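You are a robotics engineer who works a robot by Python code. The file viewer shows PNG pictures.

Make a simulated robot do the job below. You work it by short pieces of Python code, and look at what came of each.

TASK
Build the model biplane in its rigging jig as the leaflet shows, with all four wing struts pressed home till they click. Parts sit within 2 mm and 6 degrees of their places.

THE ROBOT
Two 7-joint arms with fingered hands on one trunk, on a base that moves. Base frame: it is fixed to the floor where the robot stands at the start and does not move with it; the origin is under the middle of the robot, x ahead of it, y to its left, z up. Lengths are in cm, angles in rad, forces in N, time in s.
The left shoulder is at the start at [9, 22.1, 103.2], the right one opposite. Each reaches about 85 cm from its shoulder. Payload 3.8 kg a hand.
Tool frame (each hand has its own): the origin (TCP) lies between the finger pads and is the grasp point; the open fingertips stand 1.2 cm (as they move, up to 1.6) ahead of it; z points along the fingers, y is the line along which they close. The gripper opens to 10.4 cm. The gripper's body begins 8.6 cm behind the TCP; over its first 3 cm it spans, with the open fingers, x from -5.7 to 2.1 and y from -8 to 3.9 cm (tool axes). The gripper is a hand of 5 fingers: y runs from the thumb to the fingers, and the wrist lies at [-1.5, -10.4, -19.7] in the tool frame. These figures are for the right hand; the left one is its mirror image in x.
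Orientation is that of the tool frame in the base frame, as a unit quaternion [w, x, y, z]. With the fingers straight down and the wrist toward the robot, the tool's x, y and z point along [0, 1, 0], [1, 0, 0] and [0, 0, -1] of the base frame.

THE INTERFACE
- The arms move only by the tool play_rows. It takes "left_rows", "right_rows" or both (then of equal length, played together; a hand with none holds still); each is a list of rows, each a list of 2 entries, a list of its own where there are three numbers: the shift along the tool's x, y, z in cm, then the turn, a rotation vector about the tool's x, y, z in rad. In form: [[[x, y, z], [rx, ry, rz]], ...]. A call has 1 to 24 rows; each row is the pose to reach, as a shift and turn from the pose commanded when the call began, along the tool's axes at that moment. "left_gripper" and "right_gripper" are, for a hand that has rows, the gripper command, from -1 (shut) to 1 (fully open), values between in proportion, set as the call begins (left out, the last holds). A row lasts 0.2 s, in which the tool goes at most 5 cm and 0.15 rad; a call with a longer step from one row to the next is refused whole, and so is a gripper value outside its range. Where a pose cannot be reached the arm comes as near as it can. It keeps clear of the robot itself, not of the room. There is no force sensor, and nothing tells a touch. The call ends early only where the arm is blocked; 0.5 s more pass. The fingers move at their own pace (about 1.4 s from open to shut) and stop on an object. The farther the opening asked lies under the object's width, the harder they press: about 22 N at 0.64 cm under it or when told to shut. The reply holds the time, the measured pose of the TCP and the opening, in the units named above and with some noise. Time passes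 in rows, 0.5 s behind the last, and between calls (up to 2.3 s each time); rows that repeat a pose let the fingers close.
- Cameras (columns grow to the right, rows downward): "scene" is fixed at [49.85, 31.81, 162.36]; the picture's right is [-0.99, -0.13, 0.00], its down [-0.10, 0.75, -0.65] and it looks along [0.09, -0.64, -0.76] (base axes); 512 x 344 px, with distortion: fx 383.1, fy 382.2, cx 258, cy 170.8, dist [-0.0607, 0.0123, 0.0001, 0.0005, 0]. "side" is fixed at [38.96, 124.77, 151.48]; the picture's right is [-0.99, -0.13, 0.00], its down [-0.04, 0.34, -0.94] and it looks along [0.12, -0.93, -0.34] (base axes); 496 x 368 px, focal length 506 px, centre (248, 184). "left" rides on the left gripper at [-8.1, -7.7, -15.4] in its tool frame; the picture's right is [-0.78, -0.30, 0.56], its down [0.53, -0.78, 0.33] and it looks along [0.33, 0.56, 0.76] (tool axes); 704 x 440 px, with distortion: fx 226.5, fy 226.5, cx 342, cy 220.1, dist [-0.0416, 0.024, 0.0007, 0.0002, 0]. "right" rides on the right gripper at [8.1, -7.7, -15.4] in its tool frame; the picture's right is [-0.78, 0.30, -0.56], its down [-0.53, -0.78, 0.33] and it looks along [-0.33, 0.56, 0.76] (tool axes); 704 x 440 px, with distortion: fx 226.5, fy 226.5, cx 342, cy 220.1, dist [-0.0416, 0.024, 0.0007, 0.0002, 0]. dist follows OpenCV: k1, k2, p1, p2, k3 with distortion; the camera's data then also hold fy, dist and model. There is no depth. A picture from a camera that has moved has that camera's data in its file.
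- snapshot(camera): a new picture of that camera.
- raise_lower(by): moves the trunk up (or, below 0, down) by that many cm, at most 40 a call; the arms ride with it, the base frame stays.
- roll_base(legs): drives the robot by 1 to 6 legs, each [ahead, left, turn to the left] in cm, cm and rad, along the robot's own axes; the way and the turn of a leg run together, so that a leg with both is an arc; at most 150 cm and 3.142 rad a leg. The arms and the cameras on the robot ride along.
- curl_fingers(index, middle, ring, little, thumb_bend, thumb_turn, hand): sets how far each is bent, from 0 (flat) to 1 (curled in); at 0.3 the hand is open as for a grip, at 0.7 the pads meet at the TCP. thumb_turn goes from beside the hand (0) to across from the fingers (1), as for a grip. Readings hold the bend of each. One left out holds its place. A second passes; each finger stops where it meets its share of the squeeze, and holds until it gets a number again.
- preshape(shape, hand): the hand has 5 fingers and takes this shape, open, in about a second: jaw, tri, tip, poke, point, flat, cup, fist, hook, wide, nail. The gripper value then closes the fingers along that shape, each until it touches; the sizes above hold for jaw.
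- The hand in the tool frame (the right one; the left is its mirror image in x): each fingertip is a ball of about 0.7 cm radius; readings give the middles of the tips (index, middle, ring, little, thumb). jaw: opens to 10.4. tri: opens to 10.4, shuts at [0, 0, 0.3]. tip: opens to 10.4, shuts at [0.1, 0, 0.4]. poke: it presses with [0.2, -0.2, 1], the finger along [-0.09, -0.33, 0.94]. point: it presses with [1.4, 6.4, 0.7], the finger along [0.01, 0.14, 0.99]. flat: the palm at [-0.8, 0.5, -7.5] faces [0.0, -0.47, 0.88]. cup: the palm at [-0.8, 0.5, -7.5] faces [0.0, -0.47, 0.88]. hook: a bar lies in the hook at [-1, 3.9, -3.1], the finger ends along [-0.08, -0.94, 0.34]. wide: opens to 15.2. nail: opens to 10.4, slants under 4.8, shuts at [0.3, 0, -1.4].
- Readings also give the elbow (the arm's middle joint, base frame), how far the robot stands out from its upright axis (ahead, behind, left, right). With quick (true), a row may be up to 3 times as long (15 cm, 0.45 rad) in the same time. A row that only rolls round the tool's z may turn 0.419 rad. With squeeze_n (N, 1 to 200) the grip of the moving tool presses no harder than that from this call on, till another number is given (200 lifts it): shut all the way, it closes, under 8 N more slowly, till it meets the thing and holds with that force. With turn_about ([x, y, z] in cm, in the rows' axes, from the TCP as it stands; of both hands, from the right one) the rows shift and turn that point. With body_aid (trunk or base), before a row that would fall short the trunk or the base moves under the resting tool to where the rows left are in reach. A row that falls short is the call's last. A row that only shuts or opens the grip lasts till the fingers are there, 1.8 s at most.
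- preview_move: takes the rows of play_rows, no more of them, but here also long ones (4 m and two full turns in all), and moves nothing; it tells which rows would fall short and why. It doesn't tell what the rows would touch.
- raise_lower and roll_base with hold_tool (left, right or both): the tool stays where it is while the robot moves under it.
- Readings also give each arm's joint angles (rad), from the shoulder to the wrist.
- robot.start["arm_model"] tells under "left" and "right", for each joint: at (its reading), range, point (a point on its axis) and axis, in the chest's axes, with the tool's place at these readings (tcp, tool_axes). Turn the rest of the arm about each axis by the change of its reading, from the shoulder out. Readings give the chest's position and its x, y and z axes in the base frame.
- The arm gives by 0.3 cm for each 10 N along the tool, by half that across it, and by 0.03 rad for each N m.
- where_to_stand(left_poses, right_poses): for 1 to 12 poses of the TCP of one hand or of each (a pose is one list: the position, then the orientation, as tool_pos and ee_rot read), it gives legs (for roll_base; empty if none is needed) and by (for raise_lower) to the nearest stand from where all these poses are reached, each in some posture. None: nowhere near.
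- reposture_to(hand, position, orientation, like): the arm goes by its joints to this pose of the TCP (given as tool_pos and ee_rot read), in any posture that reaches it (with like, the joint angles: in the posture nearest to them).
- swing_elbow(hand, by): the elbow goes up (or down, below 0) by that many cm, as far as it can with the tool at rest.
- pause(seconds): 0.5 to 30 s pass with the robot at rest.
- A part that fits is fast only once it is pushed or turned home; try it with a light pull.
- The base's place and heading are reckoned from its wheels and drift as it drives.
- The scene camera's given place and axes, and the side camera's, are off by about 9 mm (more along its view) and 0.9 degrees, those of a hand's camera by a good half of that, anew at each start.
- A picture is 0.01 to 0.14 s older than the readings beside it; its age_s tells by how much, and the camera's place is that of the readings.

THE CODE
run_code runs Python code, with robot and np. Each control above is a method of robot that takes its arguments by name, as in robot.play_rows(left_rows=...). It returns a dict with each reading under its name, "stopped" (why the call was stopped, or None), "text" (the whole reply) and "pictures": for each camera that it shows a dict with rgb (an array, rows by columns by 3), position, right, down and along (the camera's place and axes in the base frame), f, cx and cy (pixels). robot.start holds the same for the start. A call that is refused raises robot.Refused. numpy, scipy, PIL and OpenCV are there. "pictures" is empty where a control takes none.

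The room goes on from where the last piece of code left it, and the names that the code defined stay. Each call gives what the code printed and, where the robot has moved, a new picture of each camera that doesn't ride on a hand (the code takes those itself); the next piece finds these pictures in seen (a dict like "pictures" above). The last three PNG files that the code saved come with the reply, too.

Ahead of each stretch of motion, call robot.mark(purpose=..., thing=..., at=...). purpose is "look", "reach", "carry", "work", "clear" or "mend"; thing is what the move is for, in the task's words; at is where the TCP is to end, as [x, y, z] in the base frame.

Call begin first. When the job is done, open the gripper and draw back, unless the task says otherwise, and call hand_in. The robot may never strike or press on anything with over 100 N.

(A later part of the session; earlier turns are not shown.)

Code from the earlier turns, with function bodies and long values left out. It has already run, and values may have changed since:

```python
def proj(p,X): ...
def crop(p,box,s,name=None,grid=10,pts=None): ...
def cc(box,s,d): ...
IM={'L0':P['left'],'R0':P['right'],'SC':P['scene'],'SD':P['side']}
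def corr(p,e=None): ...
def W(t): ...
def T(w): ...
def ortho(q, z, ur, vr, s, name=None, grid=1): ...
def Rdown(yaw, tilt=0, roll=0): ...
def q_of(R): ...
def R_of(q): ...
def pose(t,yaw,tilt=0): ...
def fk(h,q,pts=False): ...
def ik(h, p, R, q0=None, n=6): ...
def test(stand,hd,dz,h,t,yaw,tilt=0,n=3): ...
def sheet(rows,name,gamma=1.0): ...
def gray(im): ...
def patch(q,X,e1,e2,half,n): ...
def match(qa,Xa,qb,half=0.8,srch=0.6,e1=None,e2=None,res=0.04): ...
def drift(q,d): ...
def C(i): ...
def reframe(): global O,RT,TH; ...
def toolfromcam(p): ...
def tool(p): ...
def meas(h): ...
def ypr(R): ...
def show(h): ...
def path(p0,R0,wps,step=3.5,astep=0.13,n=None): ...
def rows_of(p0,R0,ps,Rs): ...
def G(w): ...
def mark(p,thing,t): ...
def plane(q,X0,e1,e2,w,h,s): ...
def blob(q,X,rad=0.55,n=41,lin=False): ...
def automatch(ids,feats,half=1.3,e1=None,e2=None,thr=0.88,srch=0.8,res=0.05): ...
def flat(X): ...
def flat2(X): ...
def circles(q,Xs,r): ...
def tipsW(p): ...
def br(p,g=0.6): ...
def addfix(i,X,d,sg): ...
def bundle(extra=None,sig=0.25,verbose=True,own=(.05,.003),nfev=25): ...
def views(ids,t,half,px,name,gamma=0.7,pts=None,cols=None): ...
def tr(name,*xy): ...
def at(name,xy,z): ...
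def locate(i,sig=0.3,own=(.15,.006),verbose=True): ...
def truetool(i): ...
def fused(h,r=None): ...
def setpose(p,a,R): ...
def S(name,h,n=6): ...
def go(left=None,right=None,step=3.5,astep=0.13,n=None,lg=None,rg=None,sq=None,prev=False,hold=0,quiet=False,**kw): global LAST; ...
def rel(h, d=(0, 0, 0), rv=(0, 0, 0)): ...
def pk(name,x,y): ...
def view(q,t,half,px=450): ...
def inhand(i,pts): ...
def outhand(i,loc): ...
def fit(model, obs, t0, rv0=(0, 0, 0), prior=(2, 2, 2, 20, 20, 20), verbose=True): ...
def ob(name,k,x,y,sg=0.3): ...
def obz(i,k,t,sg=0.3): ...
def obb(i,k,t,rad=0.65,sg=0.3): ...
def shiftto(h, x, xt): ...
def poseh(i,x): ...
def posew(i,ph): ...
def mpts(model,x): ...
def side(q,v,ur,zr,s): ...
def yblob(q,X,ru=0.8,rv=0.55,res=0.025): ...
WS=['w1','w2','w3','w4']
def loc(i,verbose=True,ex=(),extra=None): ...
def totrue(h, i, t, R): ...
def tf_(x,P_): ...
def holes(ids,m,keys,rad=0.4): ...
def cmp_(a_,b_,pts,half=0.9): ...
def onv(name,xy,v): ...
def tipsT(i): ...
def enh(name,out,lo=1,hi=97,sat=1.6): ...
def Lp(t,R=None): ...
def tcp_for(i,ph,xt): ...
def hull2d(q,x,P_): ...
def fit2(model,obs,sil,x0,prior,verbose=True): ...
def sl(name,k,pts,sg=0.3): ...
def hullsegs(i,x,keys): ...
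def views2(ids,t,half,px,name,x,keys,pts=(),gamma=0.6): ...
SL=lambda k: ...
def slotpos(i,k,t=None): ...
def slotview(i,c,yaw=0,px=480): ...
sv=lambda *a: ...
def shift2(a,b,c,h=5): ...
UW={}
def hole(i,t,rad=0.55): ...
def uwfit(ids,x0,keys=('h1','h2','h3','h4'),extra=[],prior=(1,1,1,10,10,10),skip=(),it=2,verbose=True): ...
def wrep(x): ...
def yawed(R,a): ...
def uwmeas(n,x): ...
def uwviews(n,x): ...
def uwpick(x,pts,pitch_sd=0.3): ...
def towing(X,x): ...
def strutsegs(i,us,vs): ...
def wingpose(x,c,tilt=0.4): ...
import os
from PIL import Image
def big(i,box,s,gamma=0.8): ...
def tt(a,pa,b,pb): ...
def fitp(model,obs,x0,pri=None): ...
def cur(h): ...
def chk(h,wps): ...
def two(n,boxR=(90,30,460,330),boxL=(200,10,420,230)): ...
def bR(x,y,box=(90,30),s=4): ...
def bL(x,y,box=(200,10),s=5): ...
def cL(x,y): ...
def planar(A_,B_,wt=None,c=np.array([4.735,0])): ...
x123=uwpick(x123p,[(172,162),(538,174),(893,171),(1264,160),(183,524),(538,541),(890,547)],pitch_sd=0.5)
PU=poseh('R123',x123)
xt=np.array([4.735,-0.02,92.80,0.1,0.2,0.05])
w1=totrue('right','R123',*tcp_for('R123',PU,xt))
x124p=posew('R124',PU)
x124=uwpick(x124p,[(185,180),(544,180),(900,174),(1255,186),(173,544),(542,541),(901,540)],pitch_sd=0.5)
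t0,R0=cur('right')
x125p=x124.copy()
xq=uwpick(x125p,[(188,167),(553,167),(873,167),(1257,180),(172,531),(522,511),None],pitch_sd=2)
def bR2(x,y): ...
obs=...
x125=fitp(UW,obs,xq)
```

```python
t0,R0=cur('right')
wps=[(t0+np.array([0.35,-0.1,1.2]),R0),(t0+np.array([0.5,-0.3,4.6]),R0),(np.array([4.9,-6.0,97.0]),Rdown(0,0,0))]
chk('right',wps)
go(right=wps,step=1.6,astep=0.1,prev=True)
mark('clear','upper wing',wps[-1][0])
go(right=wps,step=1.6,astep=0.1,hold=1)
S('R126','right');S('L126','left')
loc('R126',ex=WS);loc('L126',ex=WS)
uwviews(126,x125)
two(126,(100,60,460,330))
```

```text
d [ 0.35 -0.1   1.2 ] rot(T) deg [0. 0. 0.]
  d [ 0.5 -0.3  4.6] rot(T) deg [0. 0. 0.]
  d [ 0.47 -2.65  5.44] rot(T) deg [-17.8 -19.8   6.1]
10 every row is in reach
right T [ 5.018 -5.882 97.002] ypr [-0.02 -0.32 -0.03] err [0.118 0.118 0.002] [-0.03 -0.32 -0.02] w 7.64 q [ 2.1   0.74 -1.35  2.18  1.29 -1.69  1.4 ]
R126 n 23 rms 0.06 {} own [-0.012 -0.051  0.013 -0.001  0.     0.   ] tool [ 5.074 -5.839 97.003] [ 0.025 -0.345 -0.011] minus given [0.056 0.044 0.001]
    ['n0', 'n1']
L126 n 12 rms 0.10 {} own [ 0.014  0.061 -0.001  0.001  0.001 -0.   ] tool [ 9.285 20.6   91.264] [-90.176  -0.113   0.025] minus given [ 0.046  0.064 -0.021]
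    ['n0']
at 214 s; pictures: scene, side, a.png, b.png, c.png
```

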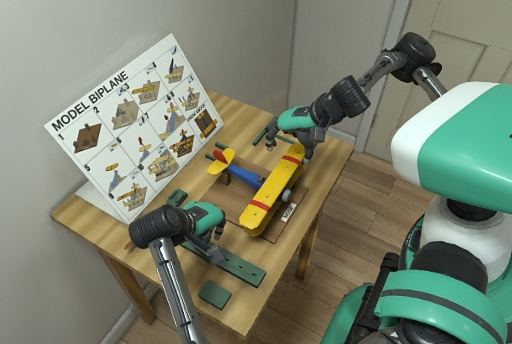

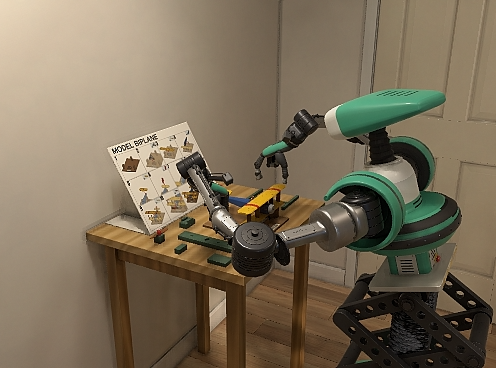

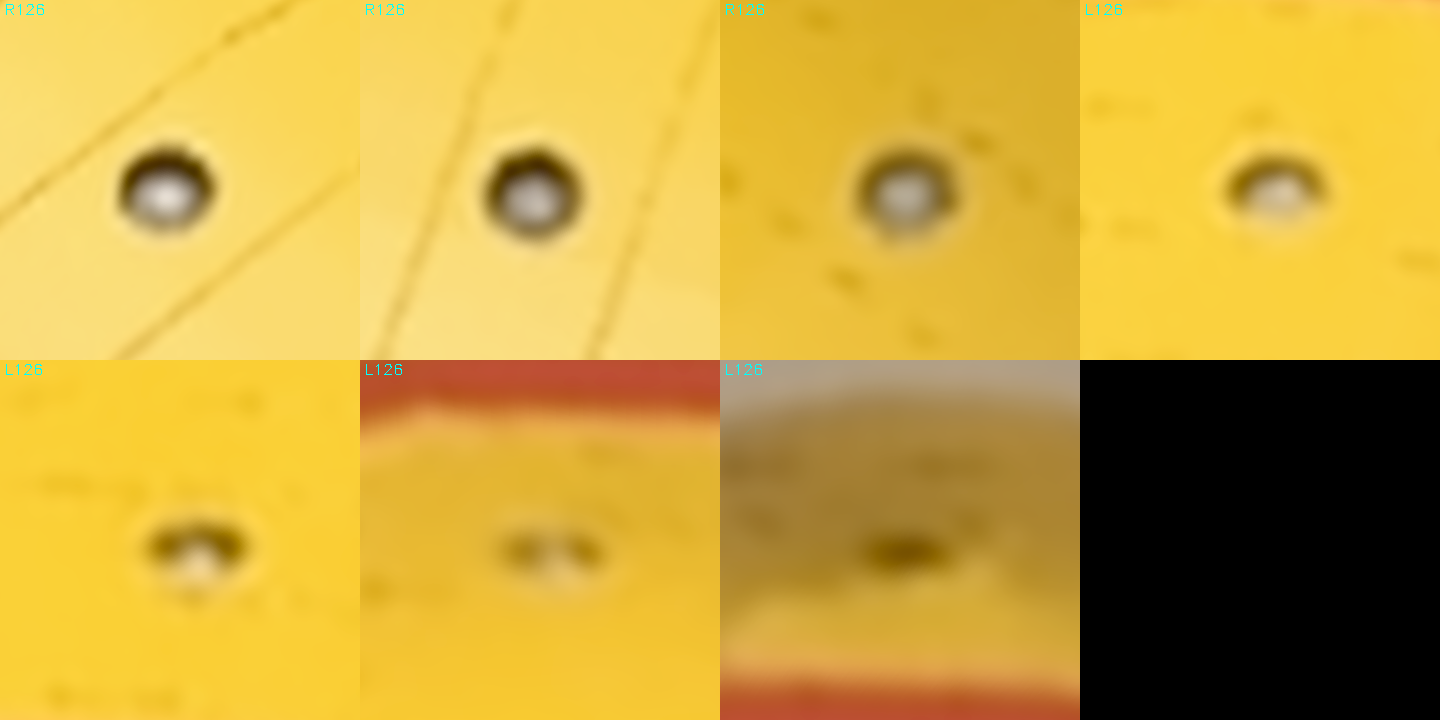

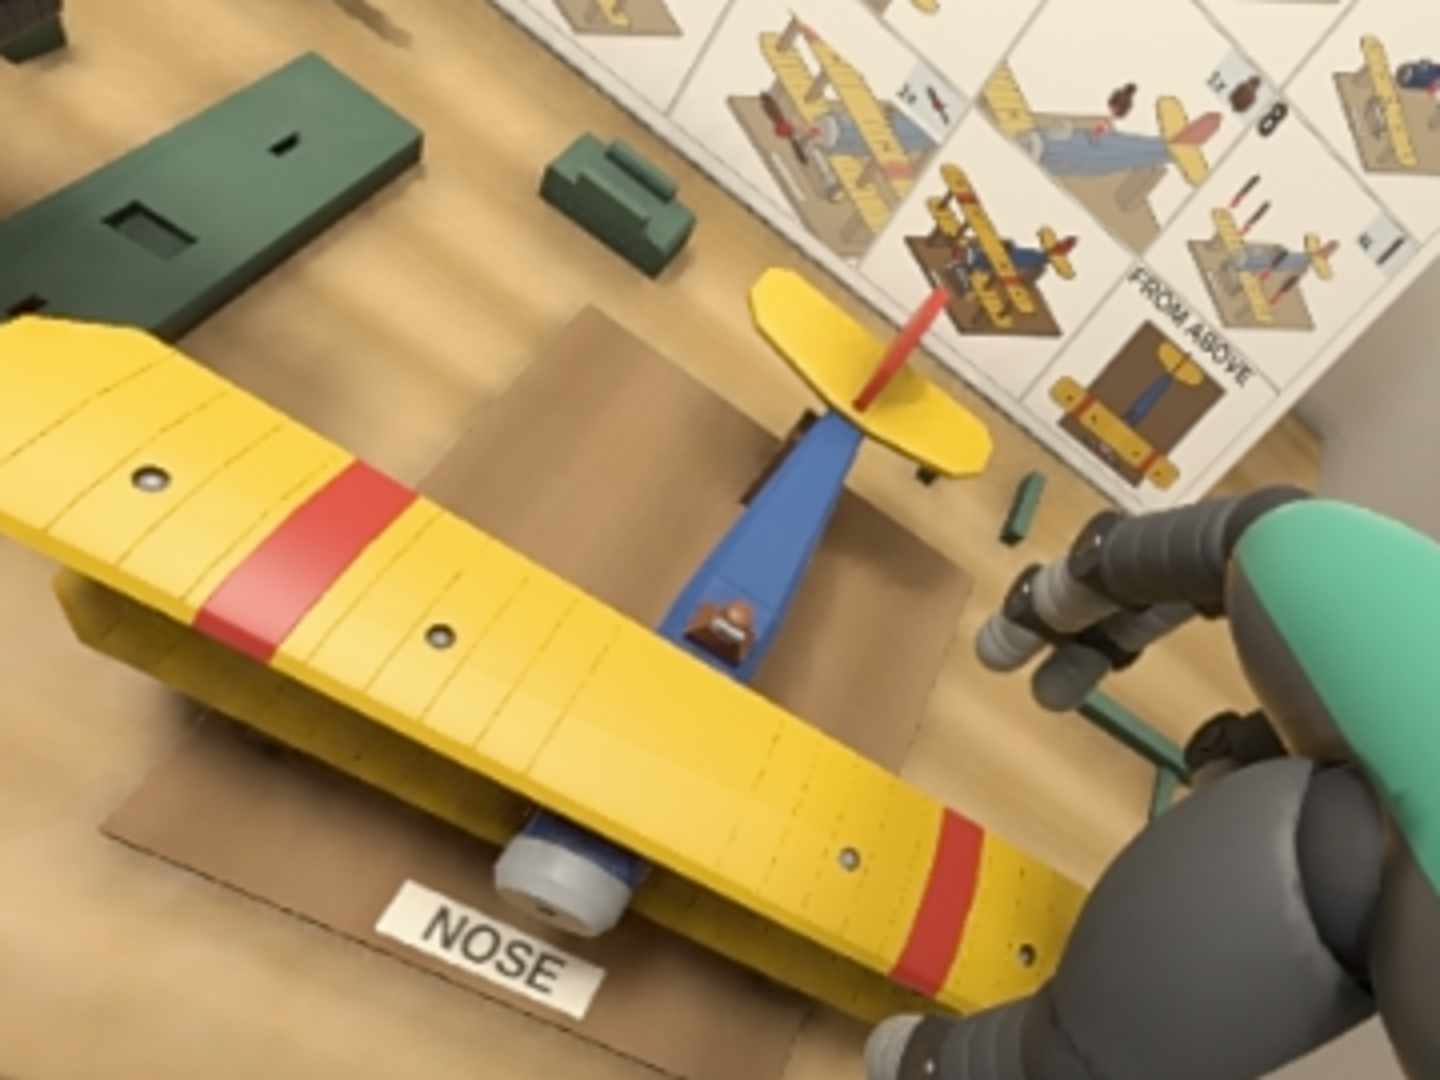

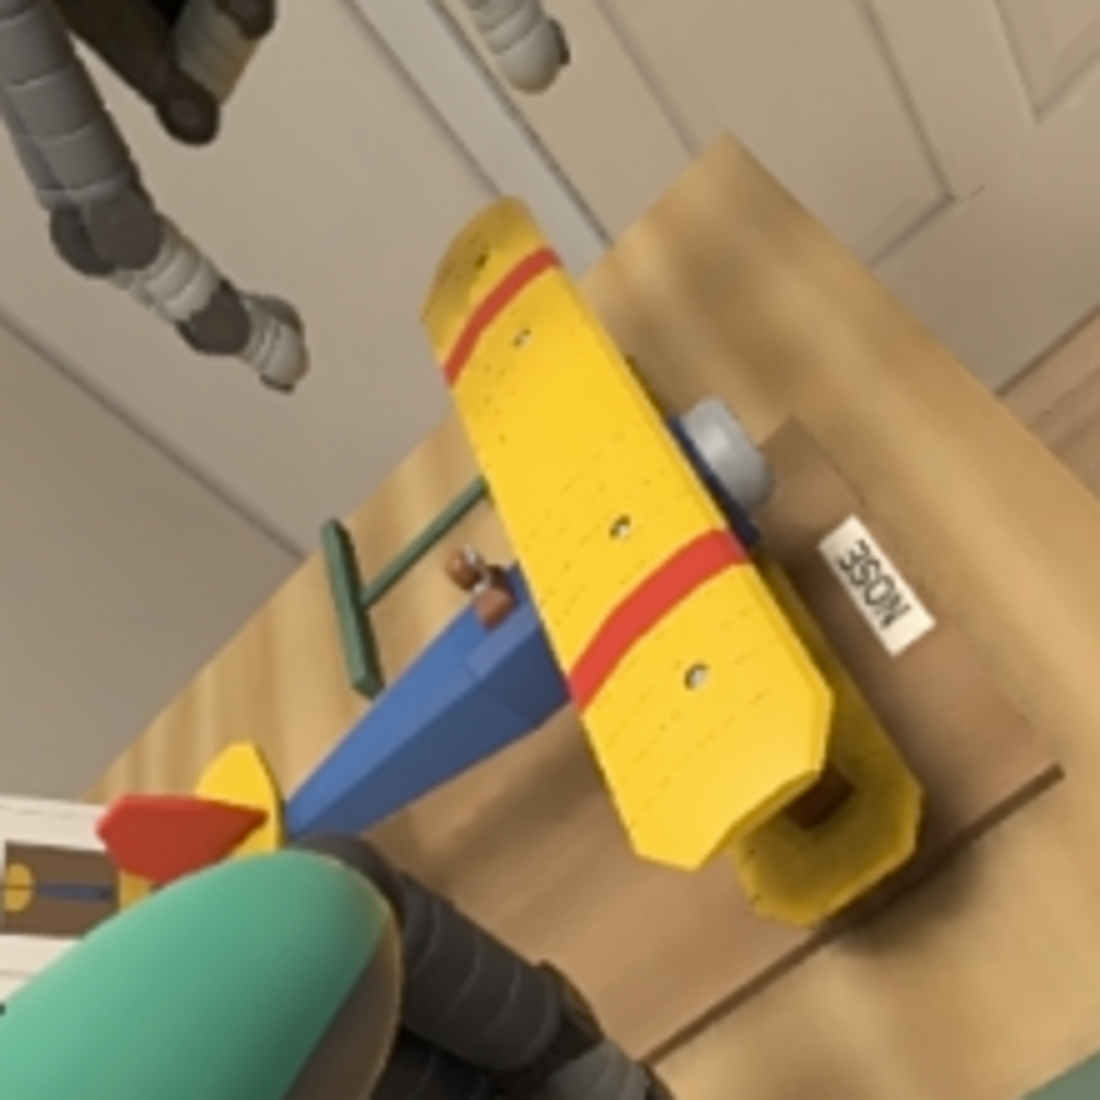

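```python
xq=uwpick(x125,[(167,190),(534,194),(908,194),(1277,190),(198,551),(553,554),(905,553)],pitch_sd=2)
def bR2(x,y): return bR(x,y,box=(100,60))
obs=[('h1','R126',bR2(151,478),.3),('h2','R126',bR2(440,636),.3),('h3','R126',bR2(849,859),.4),('h4','R126',bR2(1026,955),.4),('h1','L126',bL(696,676),.4),('h2','L126',bL(621,527),.4),('h3','L126',bL(523,338),.5),('h4','L126',bL(481,261),.5),
 ('A','R126',bR2(143,329),.8),('B','R126',bR2(17,318),.8),('D','L126',bL(832,696),.8),('F','L126',bL(820,774),1),('A','L126',bL(637,856),1),('B','L126',bL(696,870),1),('Ar','L126',bL(421,316),1)]
x126=fitp(UW,obs,xq); wrep(x126)
views(['R126','L126'],np.array([4.9,-10.5,92.8]),1.2,400,'a.png')
crop(IM['R126'],(200,240,380,330),8,'b.png')
```

```text
h1 ri [-0.03  0.12] h2 ri [-0.08  0.08] h3 ri [-0.02 -0.07] h1 le [-0.11 -0.01] h2 le [-0.19  0.1 ] h3 le [-0.1   0.02] h4 le [ 0.15 -0.07] 
pose [ 4.785 -0.01  92.715 -0.556  4.379  0.337] sd [0.009 0.009 0.012 0.085 2.    0.065]
holes [[4.719, 10.489, 92.615], [4.754, 4.99, 92.667], [4.816, -5.01, 92.762], [4.851, -10.509, 92.814]] TE-up deg -4.38 h1-end up deg -0.54
x [ 4.78  0.01 92.71 -0.5   0.57  0.3 ] sd [0.01 0.01 0.02 0.13 1.09 0.09]
[('h1', 'R126', [-0.2, 0.1]), ('h2', 'R126', [-0.1, 0.1]), ('h3', 'R126', [-0.1, 0.0]), ('h4', 'R126', [0.1, -0.1]), ('h1', 'L126', [-0.1, 0.2]), ('h2', 'L126', [-0.2, 0.3]), ('h3', 'L126', [-0.2, 0.1]), ('h4', 'L126', [0.4, 0.0]), ('A', 'R126', [-1.5, 0.2]), ('B', 'R126', [1.9, -0.2]), ('D', 'L126', [-0.5, -1.0]), ('F', 'L126', [-0.1, -0.3]), ('A', 'L126', [-0.1, -0.6]), ('B', 'L126', [-0.5, 0.0]), ('Ar', 'L126', [-0.3, -1.1])]
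holes [[4.727, 10.509, 92.617], [4.756, 5.01, 92.665], [4.809, -4.99, 92.752], [4.838, -10.49, 92.799]] TE-up deg -0.57 h1-end up deg -0.5
at 214 s; pictures: a.png, b.png
```

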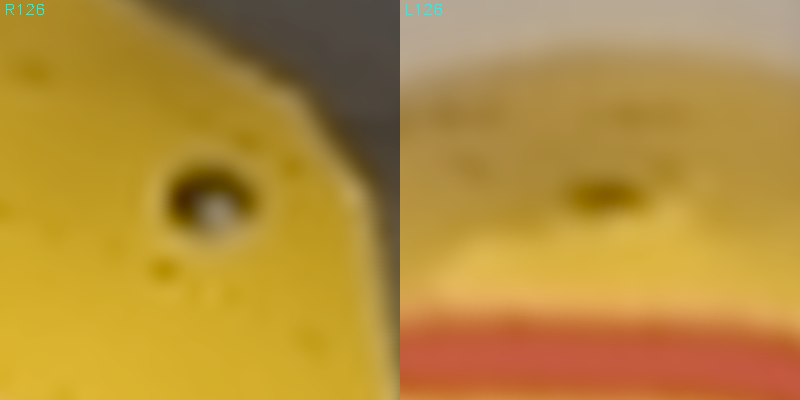

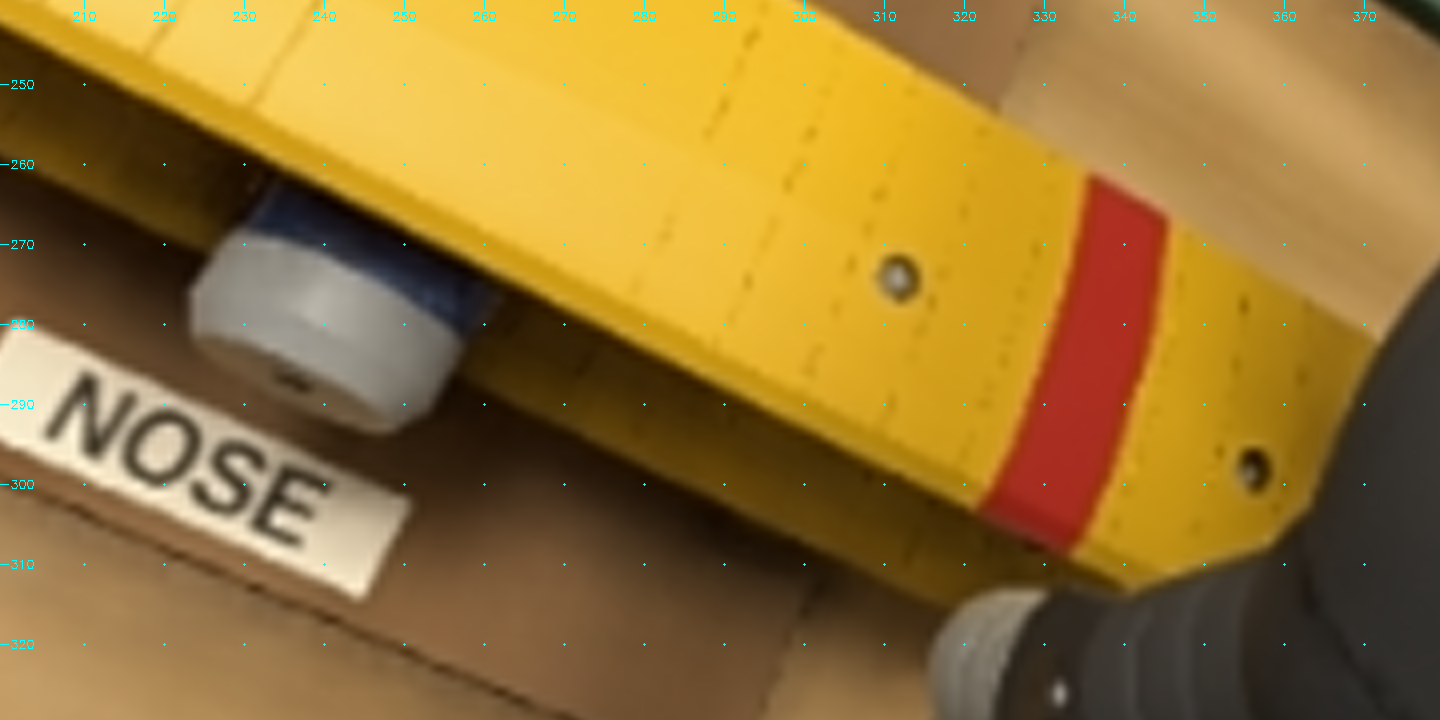

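```python
print(list(IM.keys())[-75:])
ids=[k for k in IM if k[0] in 'RL' and k[1:].isdigit() and 84<=int(k[1:])<=107]
vis=[]
for i in ids:
    try:
        p=np.ravel(proj(C(i),W(np.array([4.735,-5,92.2])))); d=np.linalg.norm(C(i)['position']-W(np.array([4.735,-5,92.2])))
        if 0<p[0]<704 and 0<p[1]<440: vis.append(i); print(i,np.round(p),round(d,1),np.round(T(C(i)['position']),1))
    except Exception as e: print(i,e)
views(vis[:24],np.array([4.735,-5,91.97]),1.5,240,'a.png',cols=6)
```

```text
['R88', 'SC88', 'SD88', 'L89', 'R89', 'L90', 'L91', 'L92', 'L93', 'R93', 'L94', 'R94', 'L95', 'R95', 'L96', 'R96', 'L97', 'R97', 'SC97', 'R98', 'R99', 'R100', 'L100', 'SC100', 'R101', 'R102', 'R103', 'R104', 'L104', 'R105', 'L105', 'R106', 'R107', 'L107', 'SC107', 'R108', 'L108', 'R109', 'L109', 'R110', 'L110', 'R111', 'L111', 'R112', 'L112', 'SC112', 'SD112', 'R113', 'L113', 'SC113', 'R114', 'L114', 'R115', 'R116', 'L116', 'R117', 'L117', 'R118', 'L118', 'R119', 'L119', 'R120', 'L120', 'R121', 'L121', 'R122', 'L122', 'R123', 'L123', 'R124', 'L124', 'R125', 'L125', 'R126', 'L126']
L84 [331. 138.] 28.1 [ -4.9  17.6 105.9]
L85 [330. 137.] 27.9 [ -4.9  17.5 105.6]
R85 [346.  42.] 30.4 [  6.6 -33.  103.8]
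L86 [331. 137.] 28.0 [ -4.8  17.5 105.8]
R86 [346.  41.] 30.4 [  6.6 -33.  103.8]
L87 [330. 137.] 28.0 [ -4.9  17.6 105.7]
R87 [346.  41.] 30.4 [  6.6 -33.  103.8]
L88 [330. 136.] 27.9 [ -4.8  17.5 105.6]
R88 [346.  42.] 30.4 [  6.6 -33.  103.8]
L89 [332. 138.] 28.2 [ -4.9  17.6 106. ]
R89 [346.  41.] 30.4 [  6.6 -33.  103.8]
L90 [331. 138.] 27.8 [ -4.8  17.3 105.8]
L91 [332. 137.] 27.8 [ -4.7  17.4 105.8]
L92 [330. 138.] 27.8 [ -4.8  17.4 105.7]
L93 [329. 136.] 27.7 [ -4.8  17.3 105.4]
R93 [346.  42.] 30.4 [  6.6 -33.  103.8]
L94 [328. 134.] 27.7 [ -4.9  17.6 105.2]
R94 [346.  42.] 30.4 [  6.6 -33.  103.8]
L95 [330. 136.] 27.9 [ -4.8  17.5 105.5]
R95 [346.  42.] 30.4 [  6.6 -33.  103.8]
L96 [327. 134.] 27.8 [ -4.6  17.7 105.2]
R96 [346.  41.] 30.4 [  6.6 -33.  103.8]
L97 [307.  80.] 36.1 [  1.2  28.  106.3]
R100 [324.  32.] 30.3 [  8.4 -32.5 104.4]
L100 [307.  80.] 36.0 [  1.2  28.  106.3]
L104 [307.  80.] 36.0 [  1.2  27.9 106.3]
L105 [307.  80.] 36.0 [  1.2  27.9 106.3]
R106 [304.  74.] 33.5 [  8.6 -34.5 107.6]
R107 [352. 291.] 21.3 [ -3.4   4.7 109.4]
L107 [307.  80.] 36.0 [  1.2  27.9 106.3]
at 214 s; pictures: a.png
```

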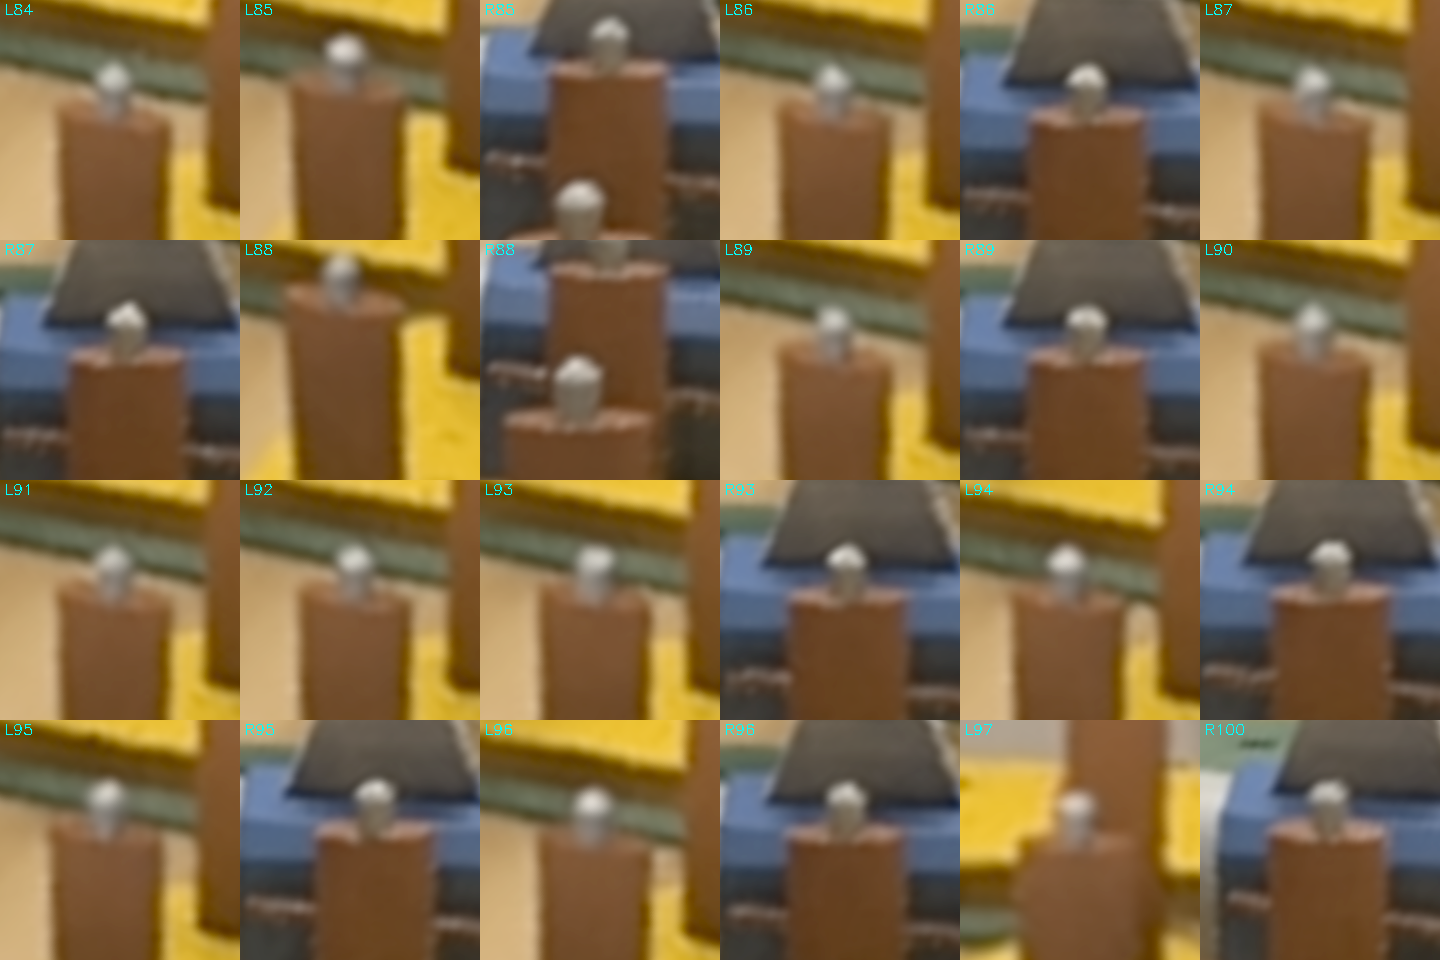

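```python
rows=[]
for v in (10.5,5,-5,-10.5):
    views(['R96','L96','R100','L100','R107','L107'],np.array([4.735,v,92.47]),0.9,240,'t%d.png'%len(rows),cols=6)
    rows.append(np.array(Image.open('t%d.png'%len(rows)).convert('RGB')))
im=np.vstack(rows)
for k in range(4):
    im[120+240*k,::6]=(0,255,255)
Image.fromarray(im).save('a.png')
for k in range(4): os.remove('t%d.png'%k)
```

```text
at 214 s; pictures: a.png
```

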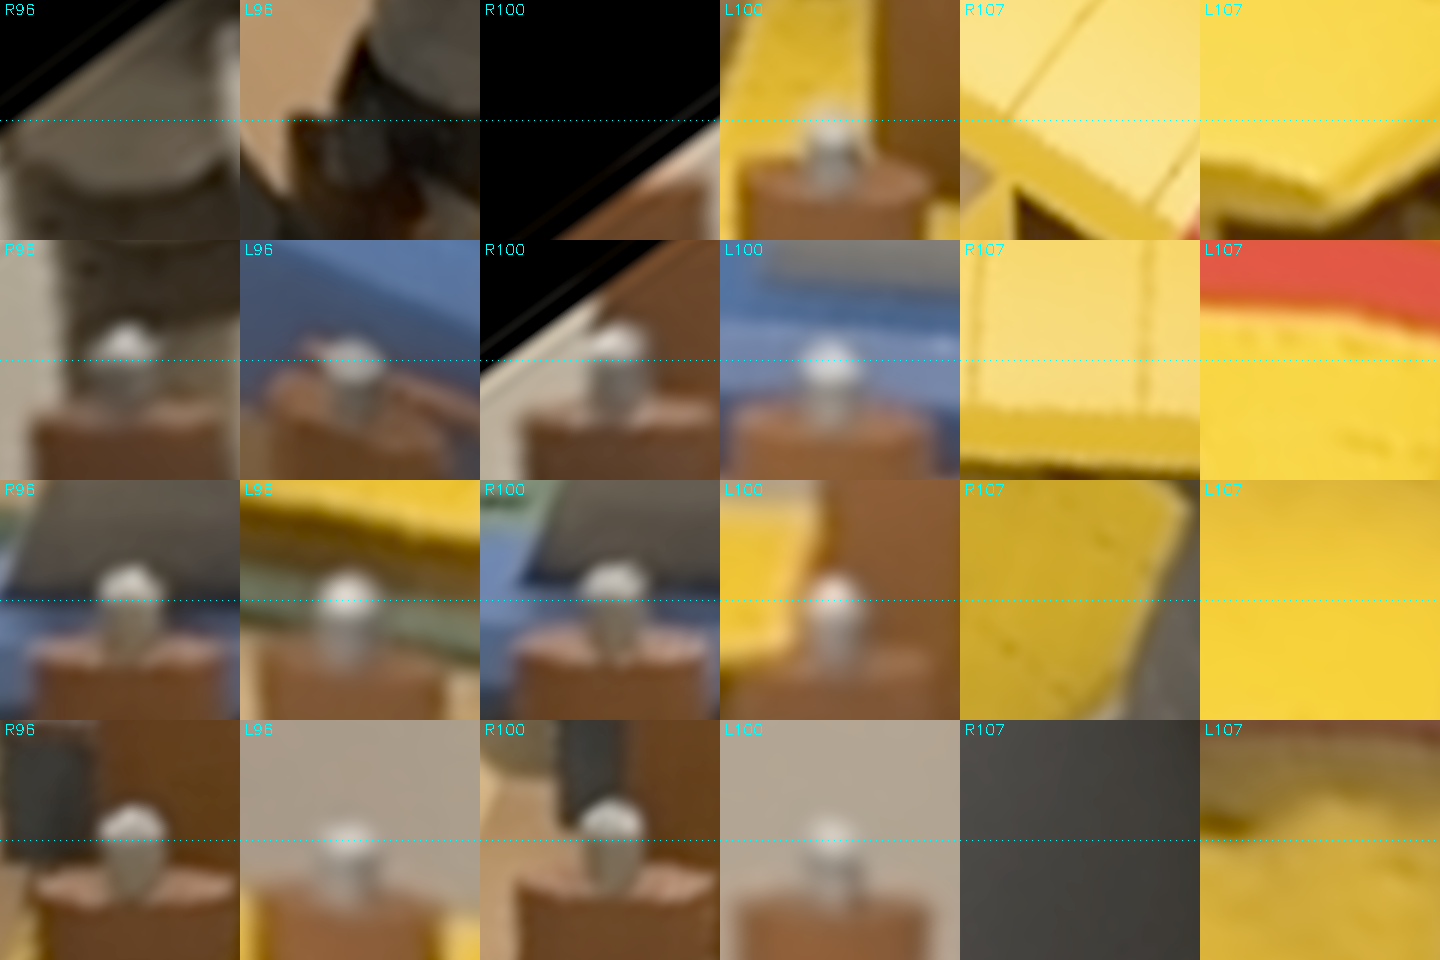

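```python
for k in range(3): S('L126b','left',n=12) if k==0 else None
S('R126b','right',n=12)
loc('L126b',ex=WS);loc('R126b',ex=WS)
rows=[]
for h in ('h1','h2','h3','h4'):
    X=tf_(x126,UW[h])
    views(['R126b','L126b','R125','L123'],X,0.55,300,'t.png',cols=4)
    rows.append(np.array(Image.open('t.png').convert('RGB')))
im=np.vstack(rows)
for k in range(4):
    im[150+300*k,::6]=(0,255,255); im[::6,150+300*k]=(0,255,255)
Image.fromarray(im).save('a.png'); os.remove('t.png')
```

```text
L126b n 12 rms 0.10 {} own [ 0.014  0.061 -0.001  0.001  0.001 -0.   ] tool [ 9.285 20.6   91.265] [-90.176  -0.113   0.025] minus given [ 0.046  0.064 -0.021]
    ['n0']
R126b n 23 rms 0.06 {} own [-0.012 -0.051  0.013 -0.001  0.     0.   ] tool [ 5.074 -5.839 97.003] [ 0.025 -0.345 -0.012] minus given [0.056 0.044 0.001]
    ['n0', 'n1']
at 214 s; pictures: a.png
```

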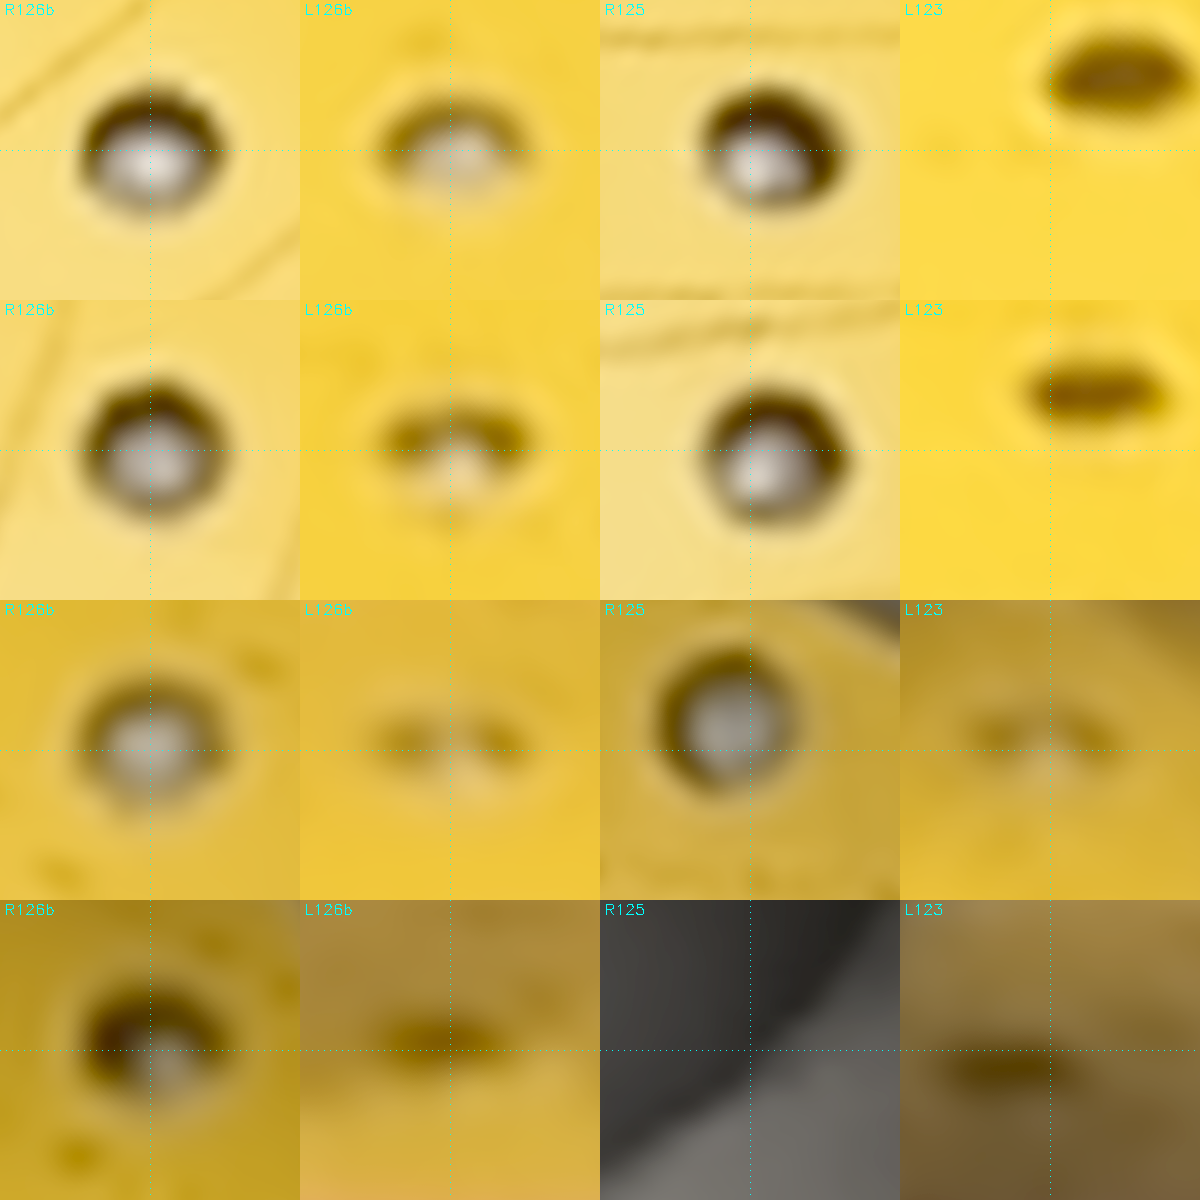

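```python
mark('mend','third wing strut: press it home again',np.array([5.0,-5.2,94.4]))
LAST=robot.preshape(shape='poke',hand='right')
print(LAST['right_fingertips'],LAST['right_bend'])
R=Rdown(0,0,0)
tp=np.array(LAST['right_fingertips'][0])
tgt=np.array([4.80,-5.0,93.35+0.7])-R@tp
w1=totrue('right','R126',tgt,R)
chk('right',[w1])
go(right=[w1],step=0.8,hold=1)
S('R127','right');S('L127','left')
loc('R127',ex=WS);loc('L127',ex=WS)
print(tipsT('R127'))
X=tipsT('R127')[0]
views(['R127','L127'],np.array([4.8,-5,93.3]),2.2,600,'a.png',pts=[X,np.array([4.81,-5,92.75])])
```

```text
[[0.18, 0.34, 0.44], [-0.88, -0.37, -4.43], [-2.47, -0.69, -4.95], [-3.82, -0.85, -5.61], [1.17, 0.02, -3.58]] [0.69, 0.91, 0.91, 0.93, 1.0, 0.91]
  d [-0.61  0.66 -2.51] rot(T) deg [ 0.   0.3 -0. ]
right T [ 4.417 -5.357 94.418] ypr [-0.09 -0.23 -0.04] err [ 0.131 -0.015 -0.069] [-0.05 -0.58 -0.06] w 0.0 q [ 2.06  0.73 -1.39  2.23  1.23 -1.67  1.45]
R127 n 22 rms 0.06 {} own [-0.015 -0.025 -0.001 -0.     0.001  0.   ] tool [ 4.434 -5.312 94.409] [-0.046 -0.219  0.008] minus given [ 0.017  0.045 -0.009]
    ['n0', 'n1']
L127 n 12 rms 0.09 {} own [ 0.018  0.056  0.006  0.001  0.001 -0.   ] tool [ 9.272 20.589 91.262] [-90.156  -0.109   0.052] minus given [ 0.036  0.054 -0.028]
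    ['n0']
[[  4.525  -5.022  94.08 ]
 [  3.995  -6.202  99.068]
 [  3.631  -7.812  99.886]
 [  3.487  -9.112 100.565]
 [  4.109  -4.722  98.468]]
at 217 s; pictures: scene, side, a.png
```

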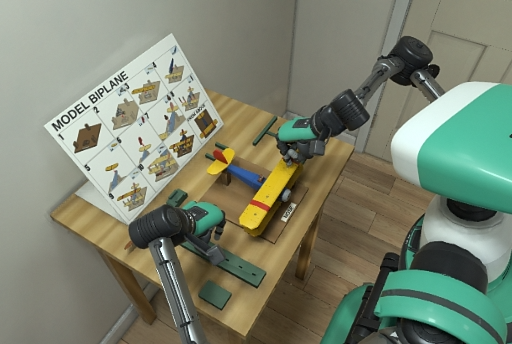

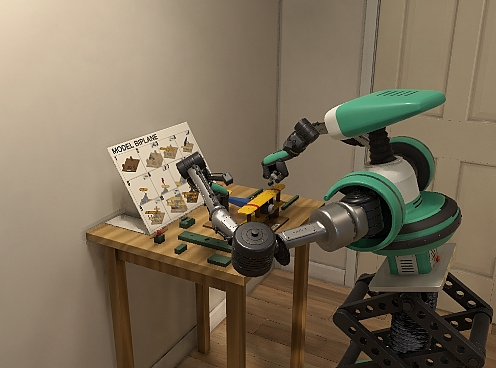

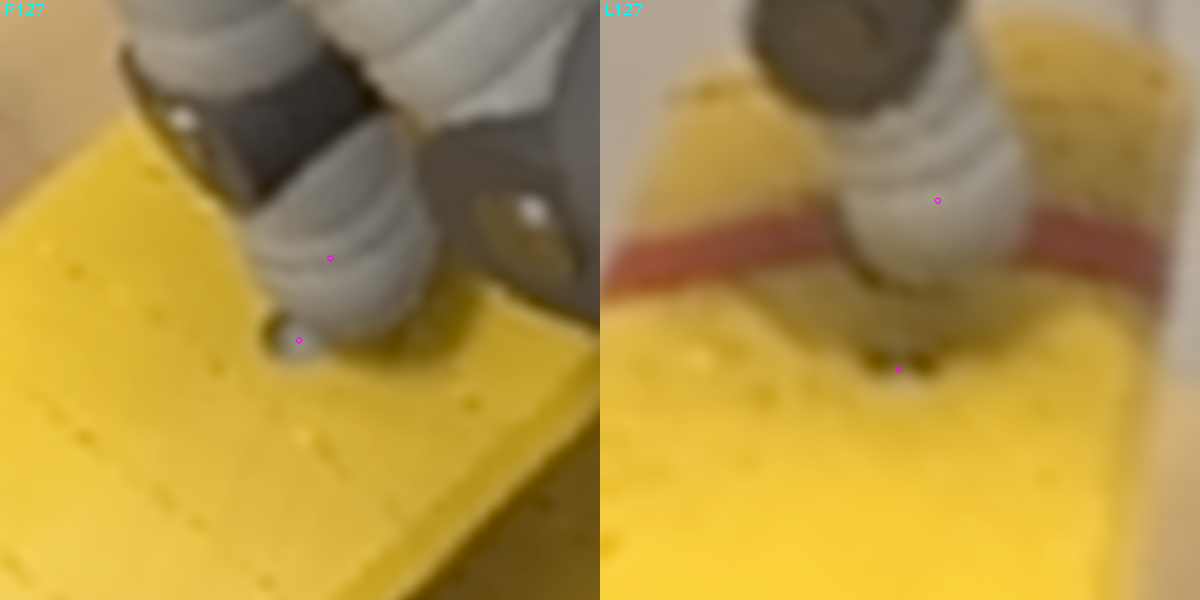

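```python
t0,R0=cur('right')
wps=[(t0+np.array([0.22,0.02,-0.35]),R0),(t0+np.array([0.22,0.02,-0.95]),R0)]
mark('work','third wing strut: press it home again',wps[-1][0])
go(right=wps,step=0.2,hold=1)
S('R128','right');S('L128','left')
loc('R128',ex=WS);loc('L128',ex=WS)
print(tipsT('R128')[0],IM['R128']['tips'][0],IM['R127']['tips'][0])
for nm,px in [('h1',(339,143)),('h2',(324,115)),('h4',(296,62)),('fartipLE',(301,50)),('strut1',(369,169)),('cowl',(345,98))]:
    print(nm,shift2('L127','L128',px,5))
views(['R128','L128'],np.array([4.8,-5,93.3]),2.2,600,'b.png',pts=[tipsT('R128')[0],np.array([4.81,-5,92.75])])
uwviews(128,x126)
```

```text
right T [ 4.529 -5.373 93.624] ypr [-0.09 -0.24 -0.03] err [ 0.023 -0.051  0.087] [-0.04 -0.58 -0.07] w 0.0 q [ 2.05  0.74 -1.42  2.24  1.21 -1.65  1.46]
R128 n 19 rms 0.05 {} own [-0.009 -0.057 -0.036 -0.002  0.    -0.   ] tool [ 4.581 -5.305 93.671] [-0.042 -0.323  0.009] minus given [0.052 0.068 0.047]
    ['n0', 'n1']
L128 n 12 rms 0.09 {} own [ 0.025  0.026 -0.039  0.     0.001 -0.001] tool [ 9.284 20.577 91.248] [-90.179  -0.13    0.058] minus given [0.006 0.042 0.024]
    ['n0']
[ 4.572 -5.105 93.411] [ 0.2  -0.01  0.26] [0.29 0.09 0.33]
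h1 (np.float64(0.0), np.float64(0.1), 0.988)
h2 (np.float64(0.3), np.float64(0.2), 0.966)
h4 (np.float64(2.0), np.float64(3.0), 0.802)
fartipLE (np.float64(2.4), np.float64(2.7), 0.801)
strut1 (np.float64(0.0), np.float64(0.1), 0.993)
cowl (np.float64(-0.1), np.float64(0.1), 0.994)
at 218 s; pictures: scene, side, b.png, a.png
```

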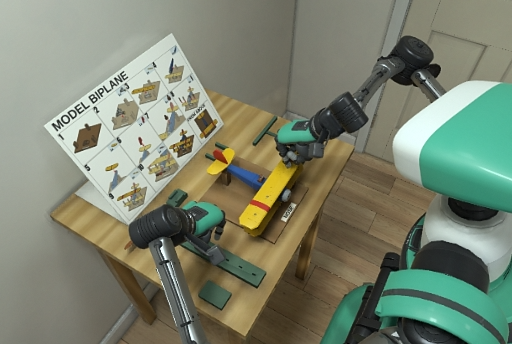

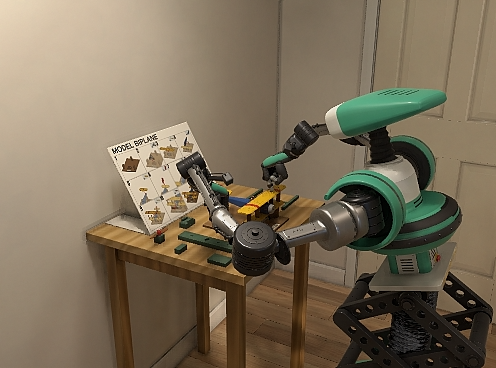

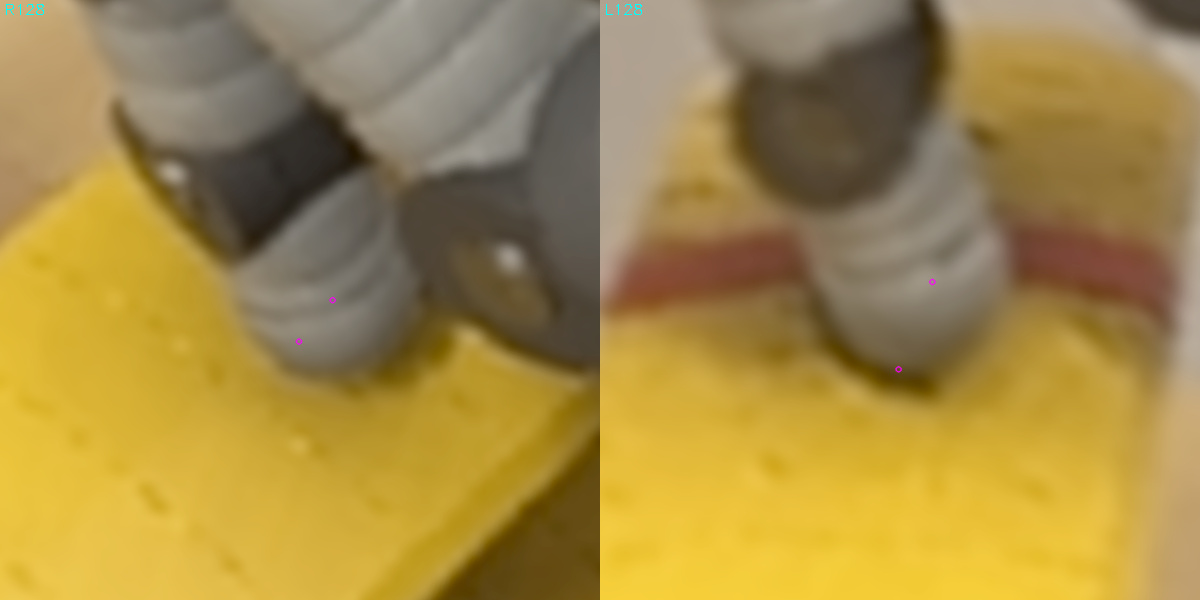

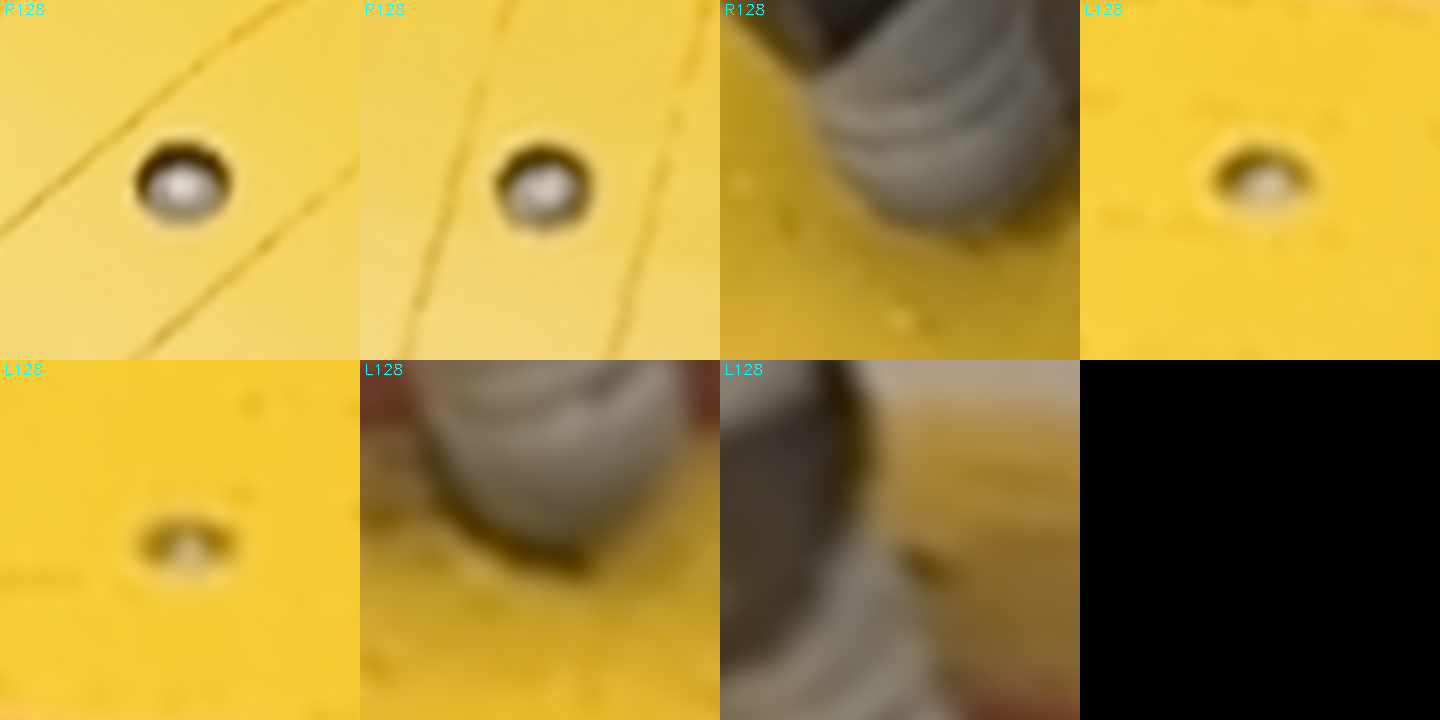

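```python
t0,R0=cur('right')
go(right=[(t0+np.array([0.02,0.02,-0.35]),R0)],n=3,hold=1)
S('R129','right');S('L129','left')
loc('R129',ex=WS);loc('L129',ex=WS)
print(tipsT('R129')[0],IM['R129']['tips'][0])
for nm,px in [('h1',(339,143)),('h2',(324,115)),('strut1',(369,169)),('cowl',(345,98))]:
    print(nm,shift2('L127','L129',px,5))
Image.fromarray(np.hstack([big(i,(275,40,335,100),8) for i in ('L127','L128','L129')])).save('b.png')
uwviews(129,x126)
```

```text
right T [ 4.623 -5.322 93.447] ypr [-0.06 -0.47 -0.05] err [ 0.098 -0.021  0.26 ] [-0.06 -0.82 -0.04] w 0.0 q [ 2.05  0.73 -1.42  2.24  1.2  -1.65  1.46]
R129 n 20 rms 0.07 {} own [-0.053 -0.052 -0.07  -0.001  0.001 -0.001] tool [ 4.625 -5.195 93.478] [-0.041 -0.515  0.069] minus given [0.001 0.127 0.03 ]
    ['n0', 'n1']
L129 n 12 rms 0.10 {} own [ 0.034  0.027 -0.042  0.     0.001 -0.001] tool [ 9.244 20.585 91.252] [-90.163  -0.123   0.073] minus given [-0.003  0.046  0.02 ]
    ['n0']
[ 4.457 -4.925 93.287] [ 0.27 -0.17  0.19]
h1 (np.float64(-0.2), np.float64(0.2), 0.988)
h2 (np.float64(0.2), np.float64(0.4), 0.961)
strut1 (np.float64(-0.2), np.float64(0.1), 0.992)
cowl (np.float64(-0.3), np.float64(0.3), 0.988)
at 220 s; pictures: scene, side, b.png, a.png
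```

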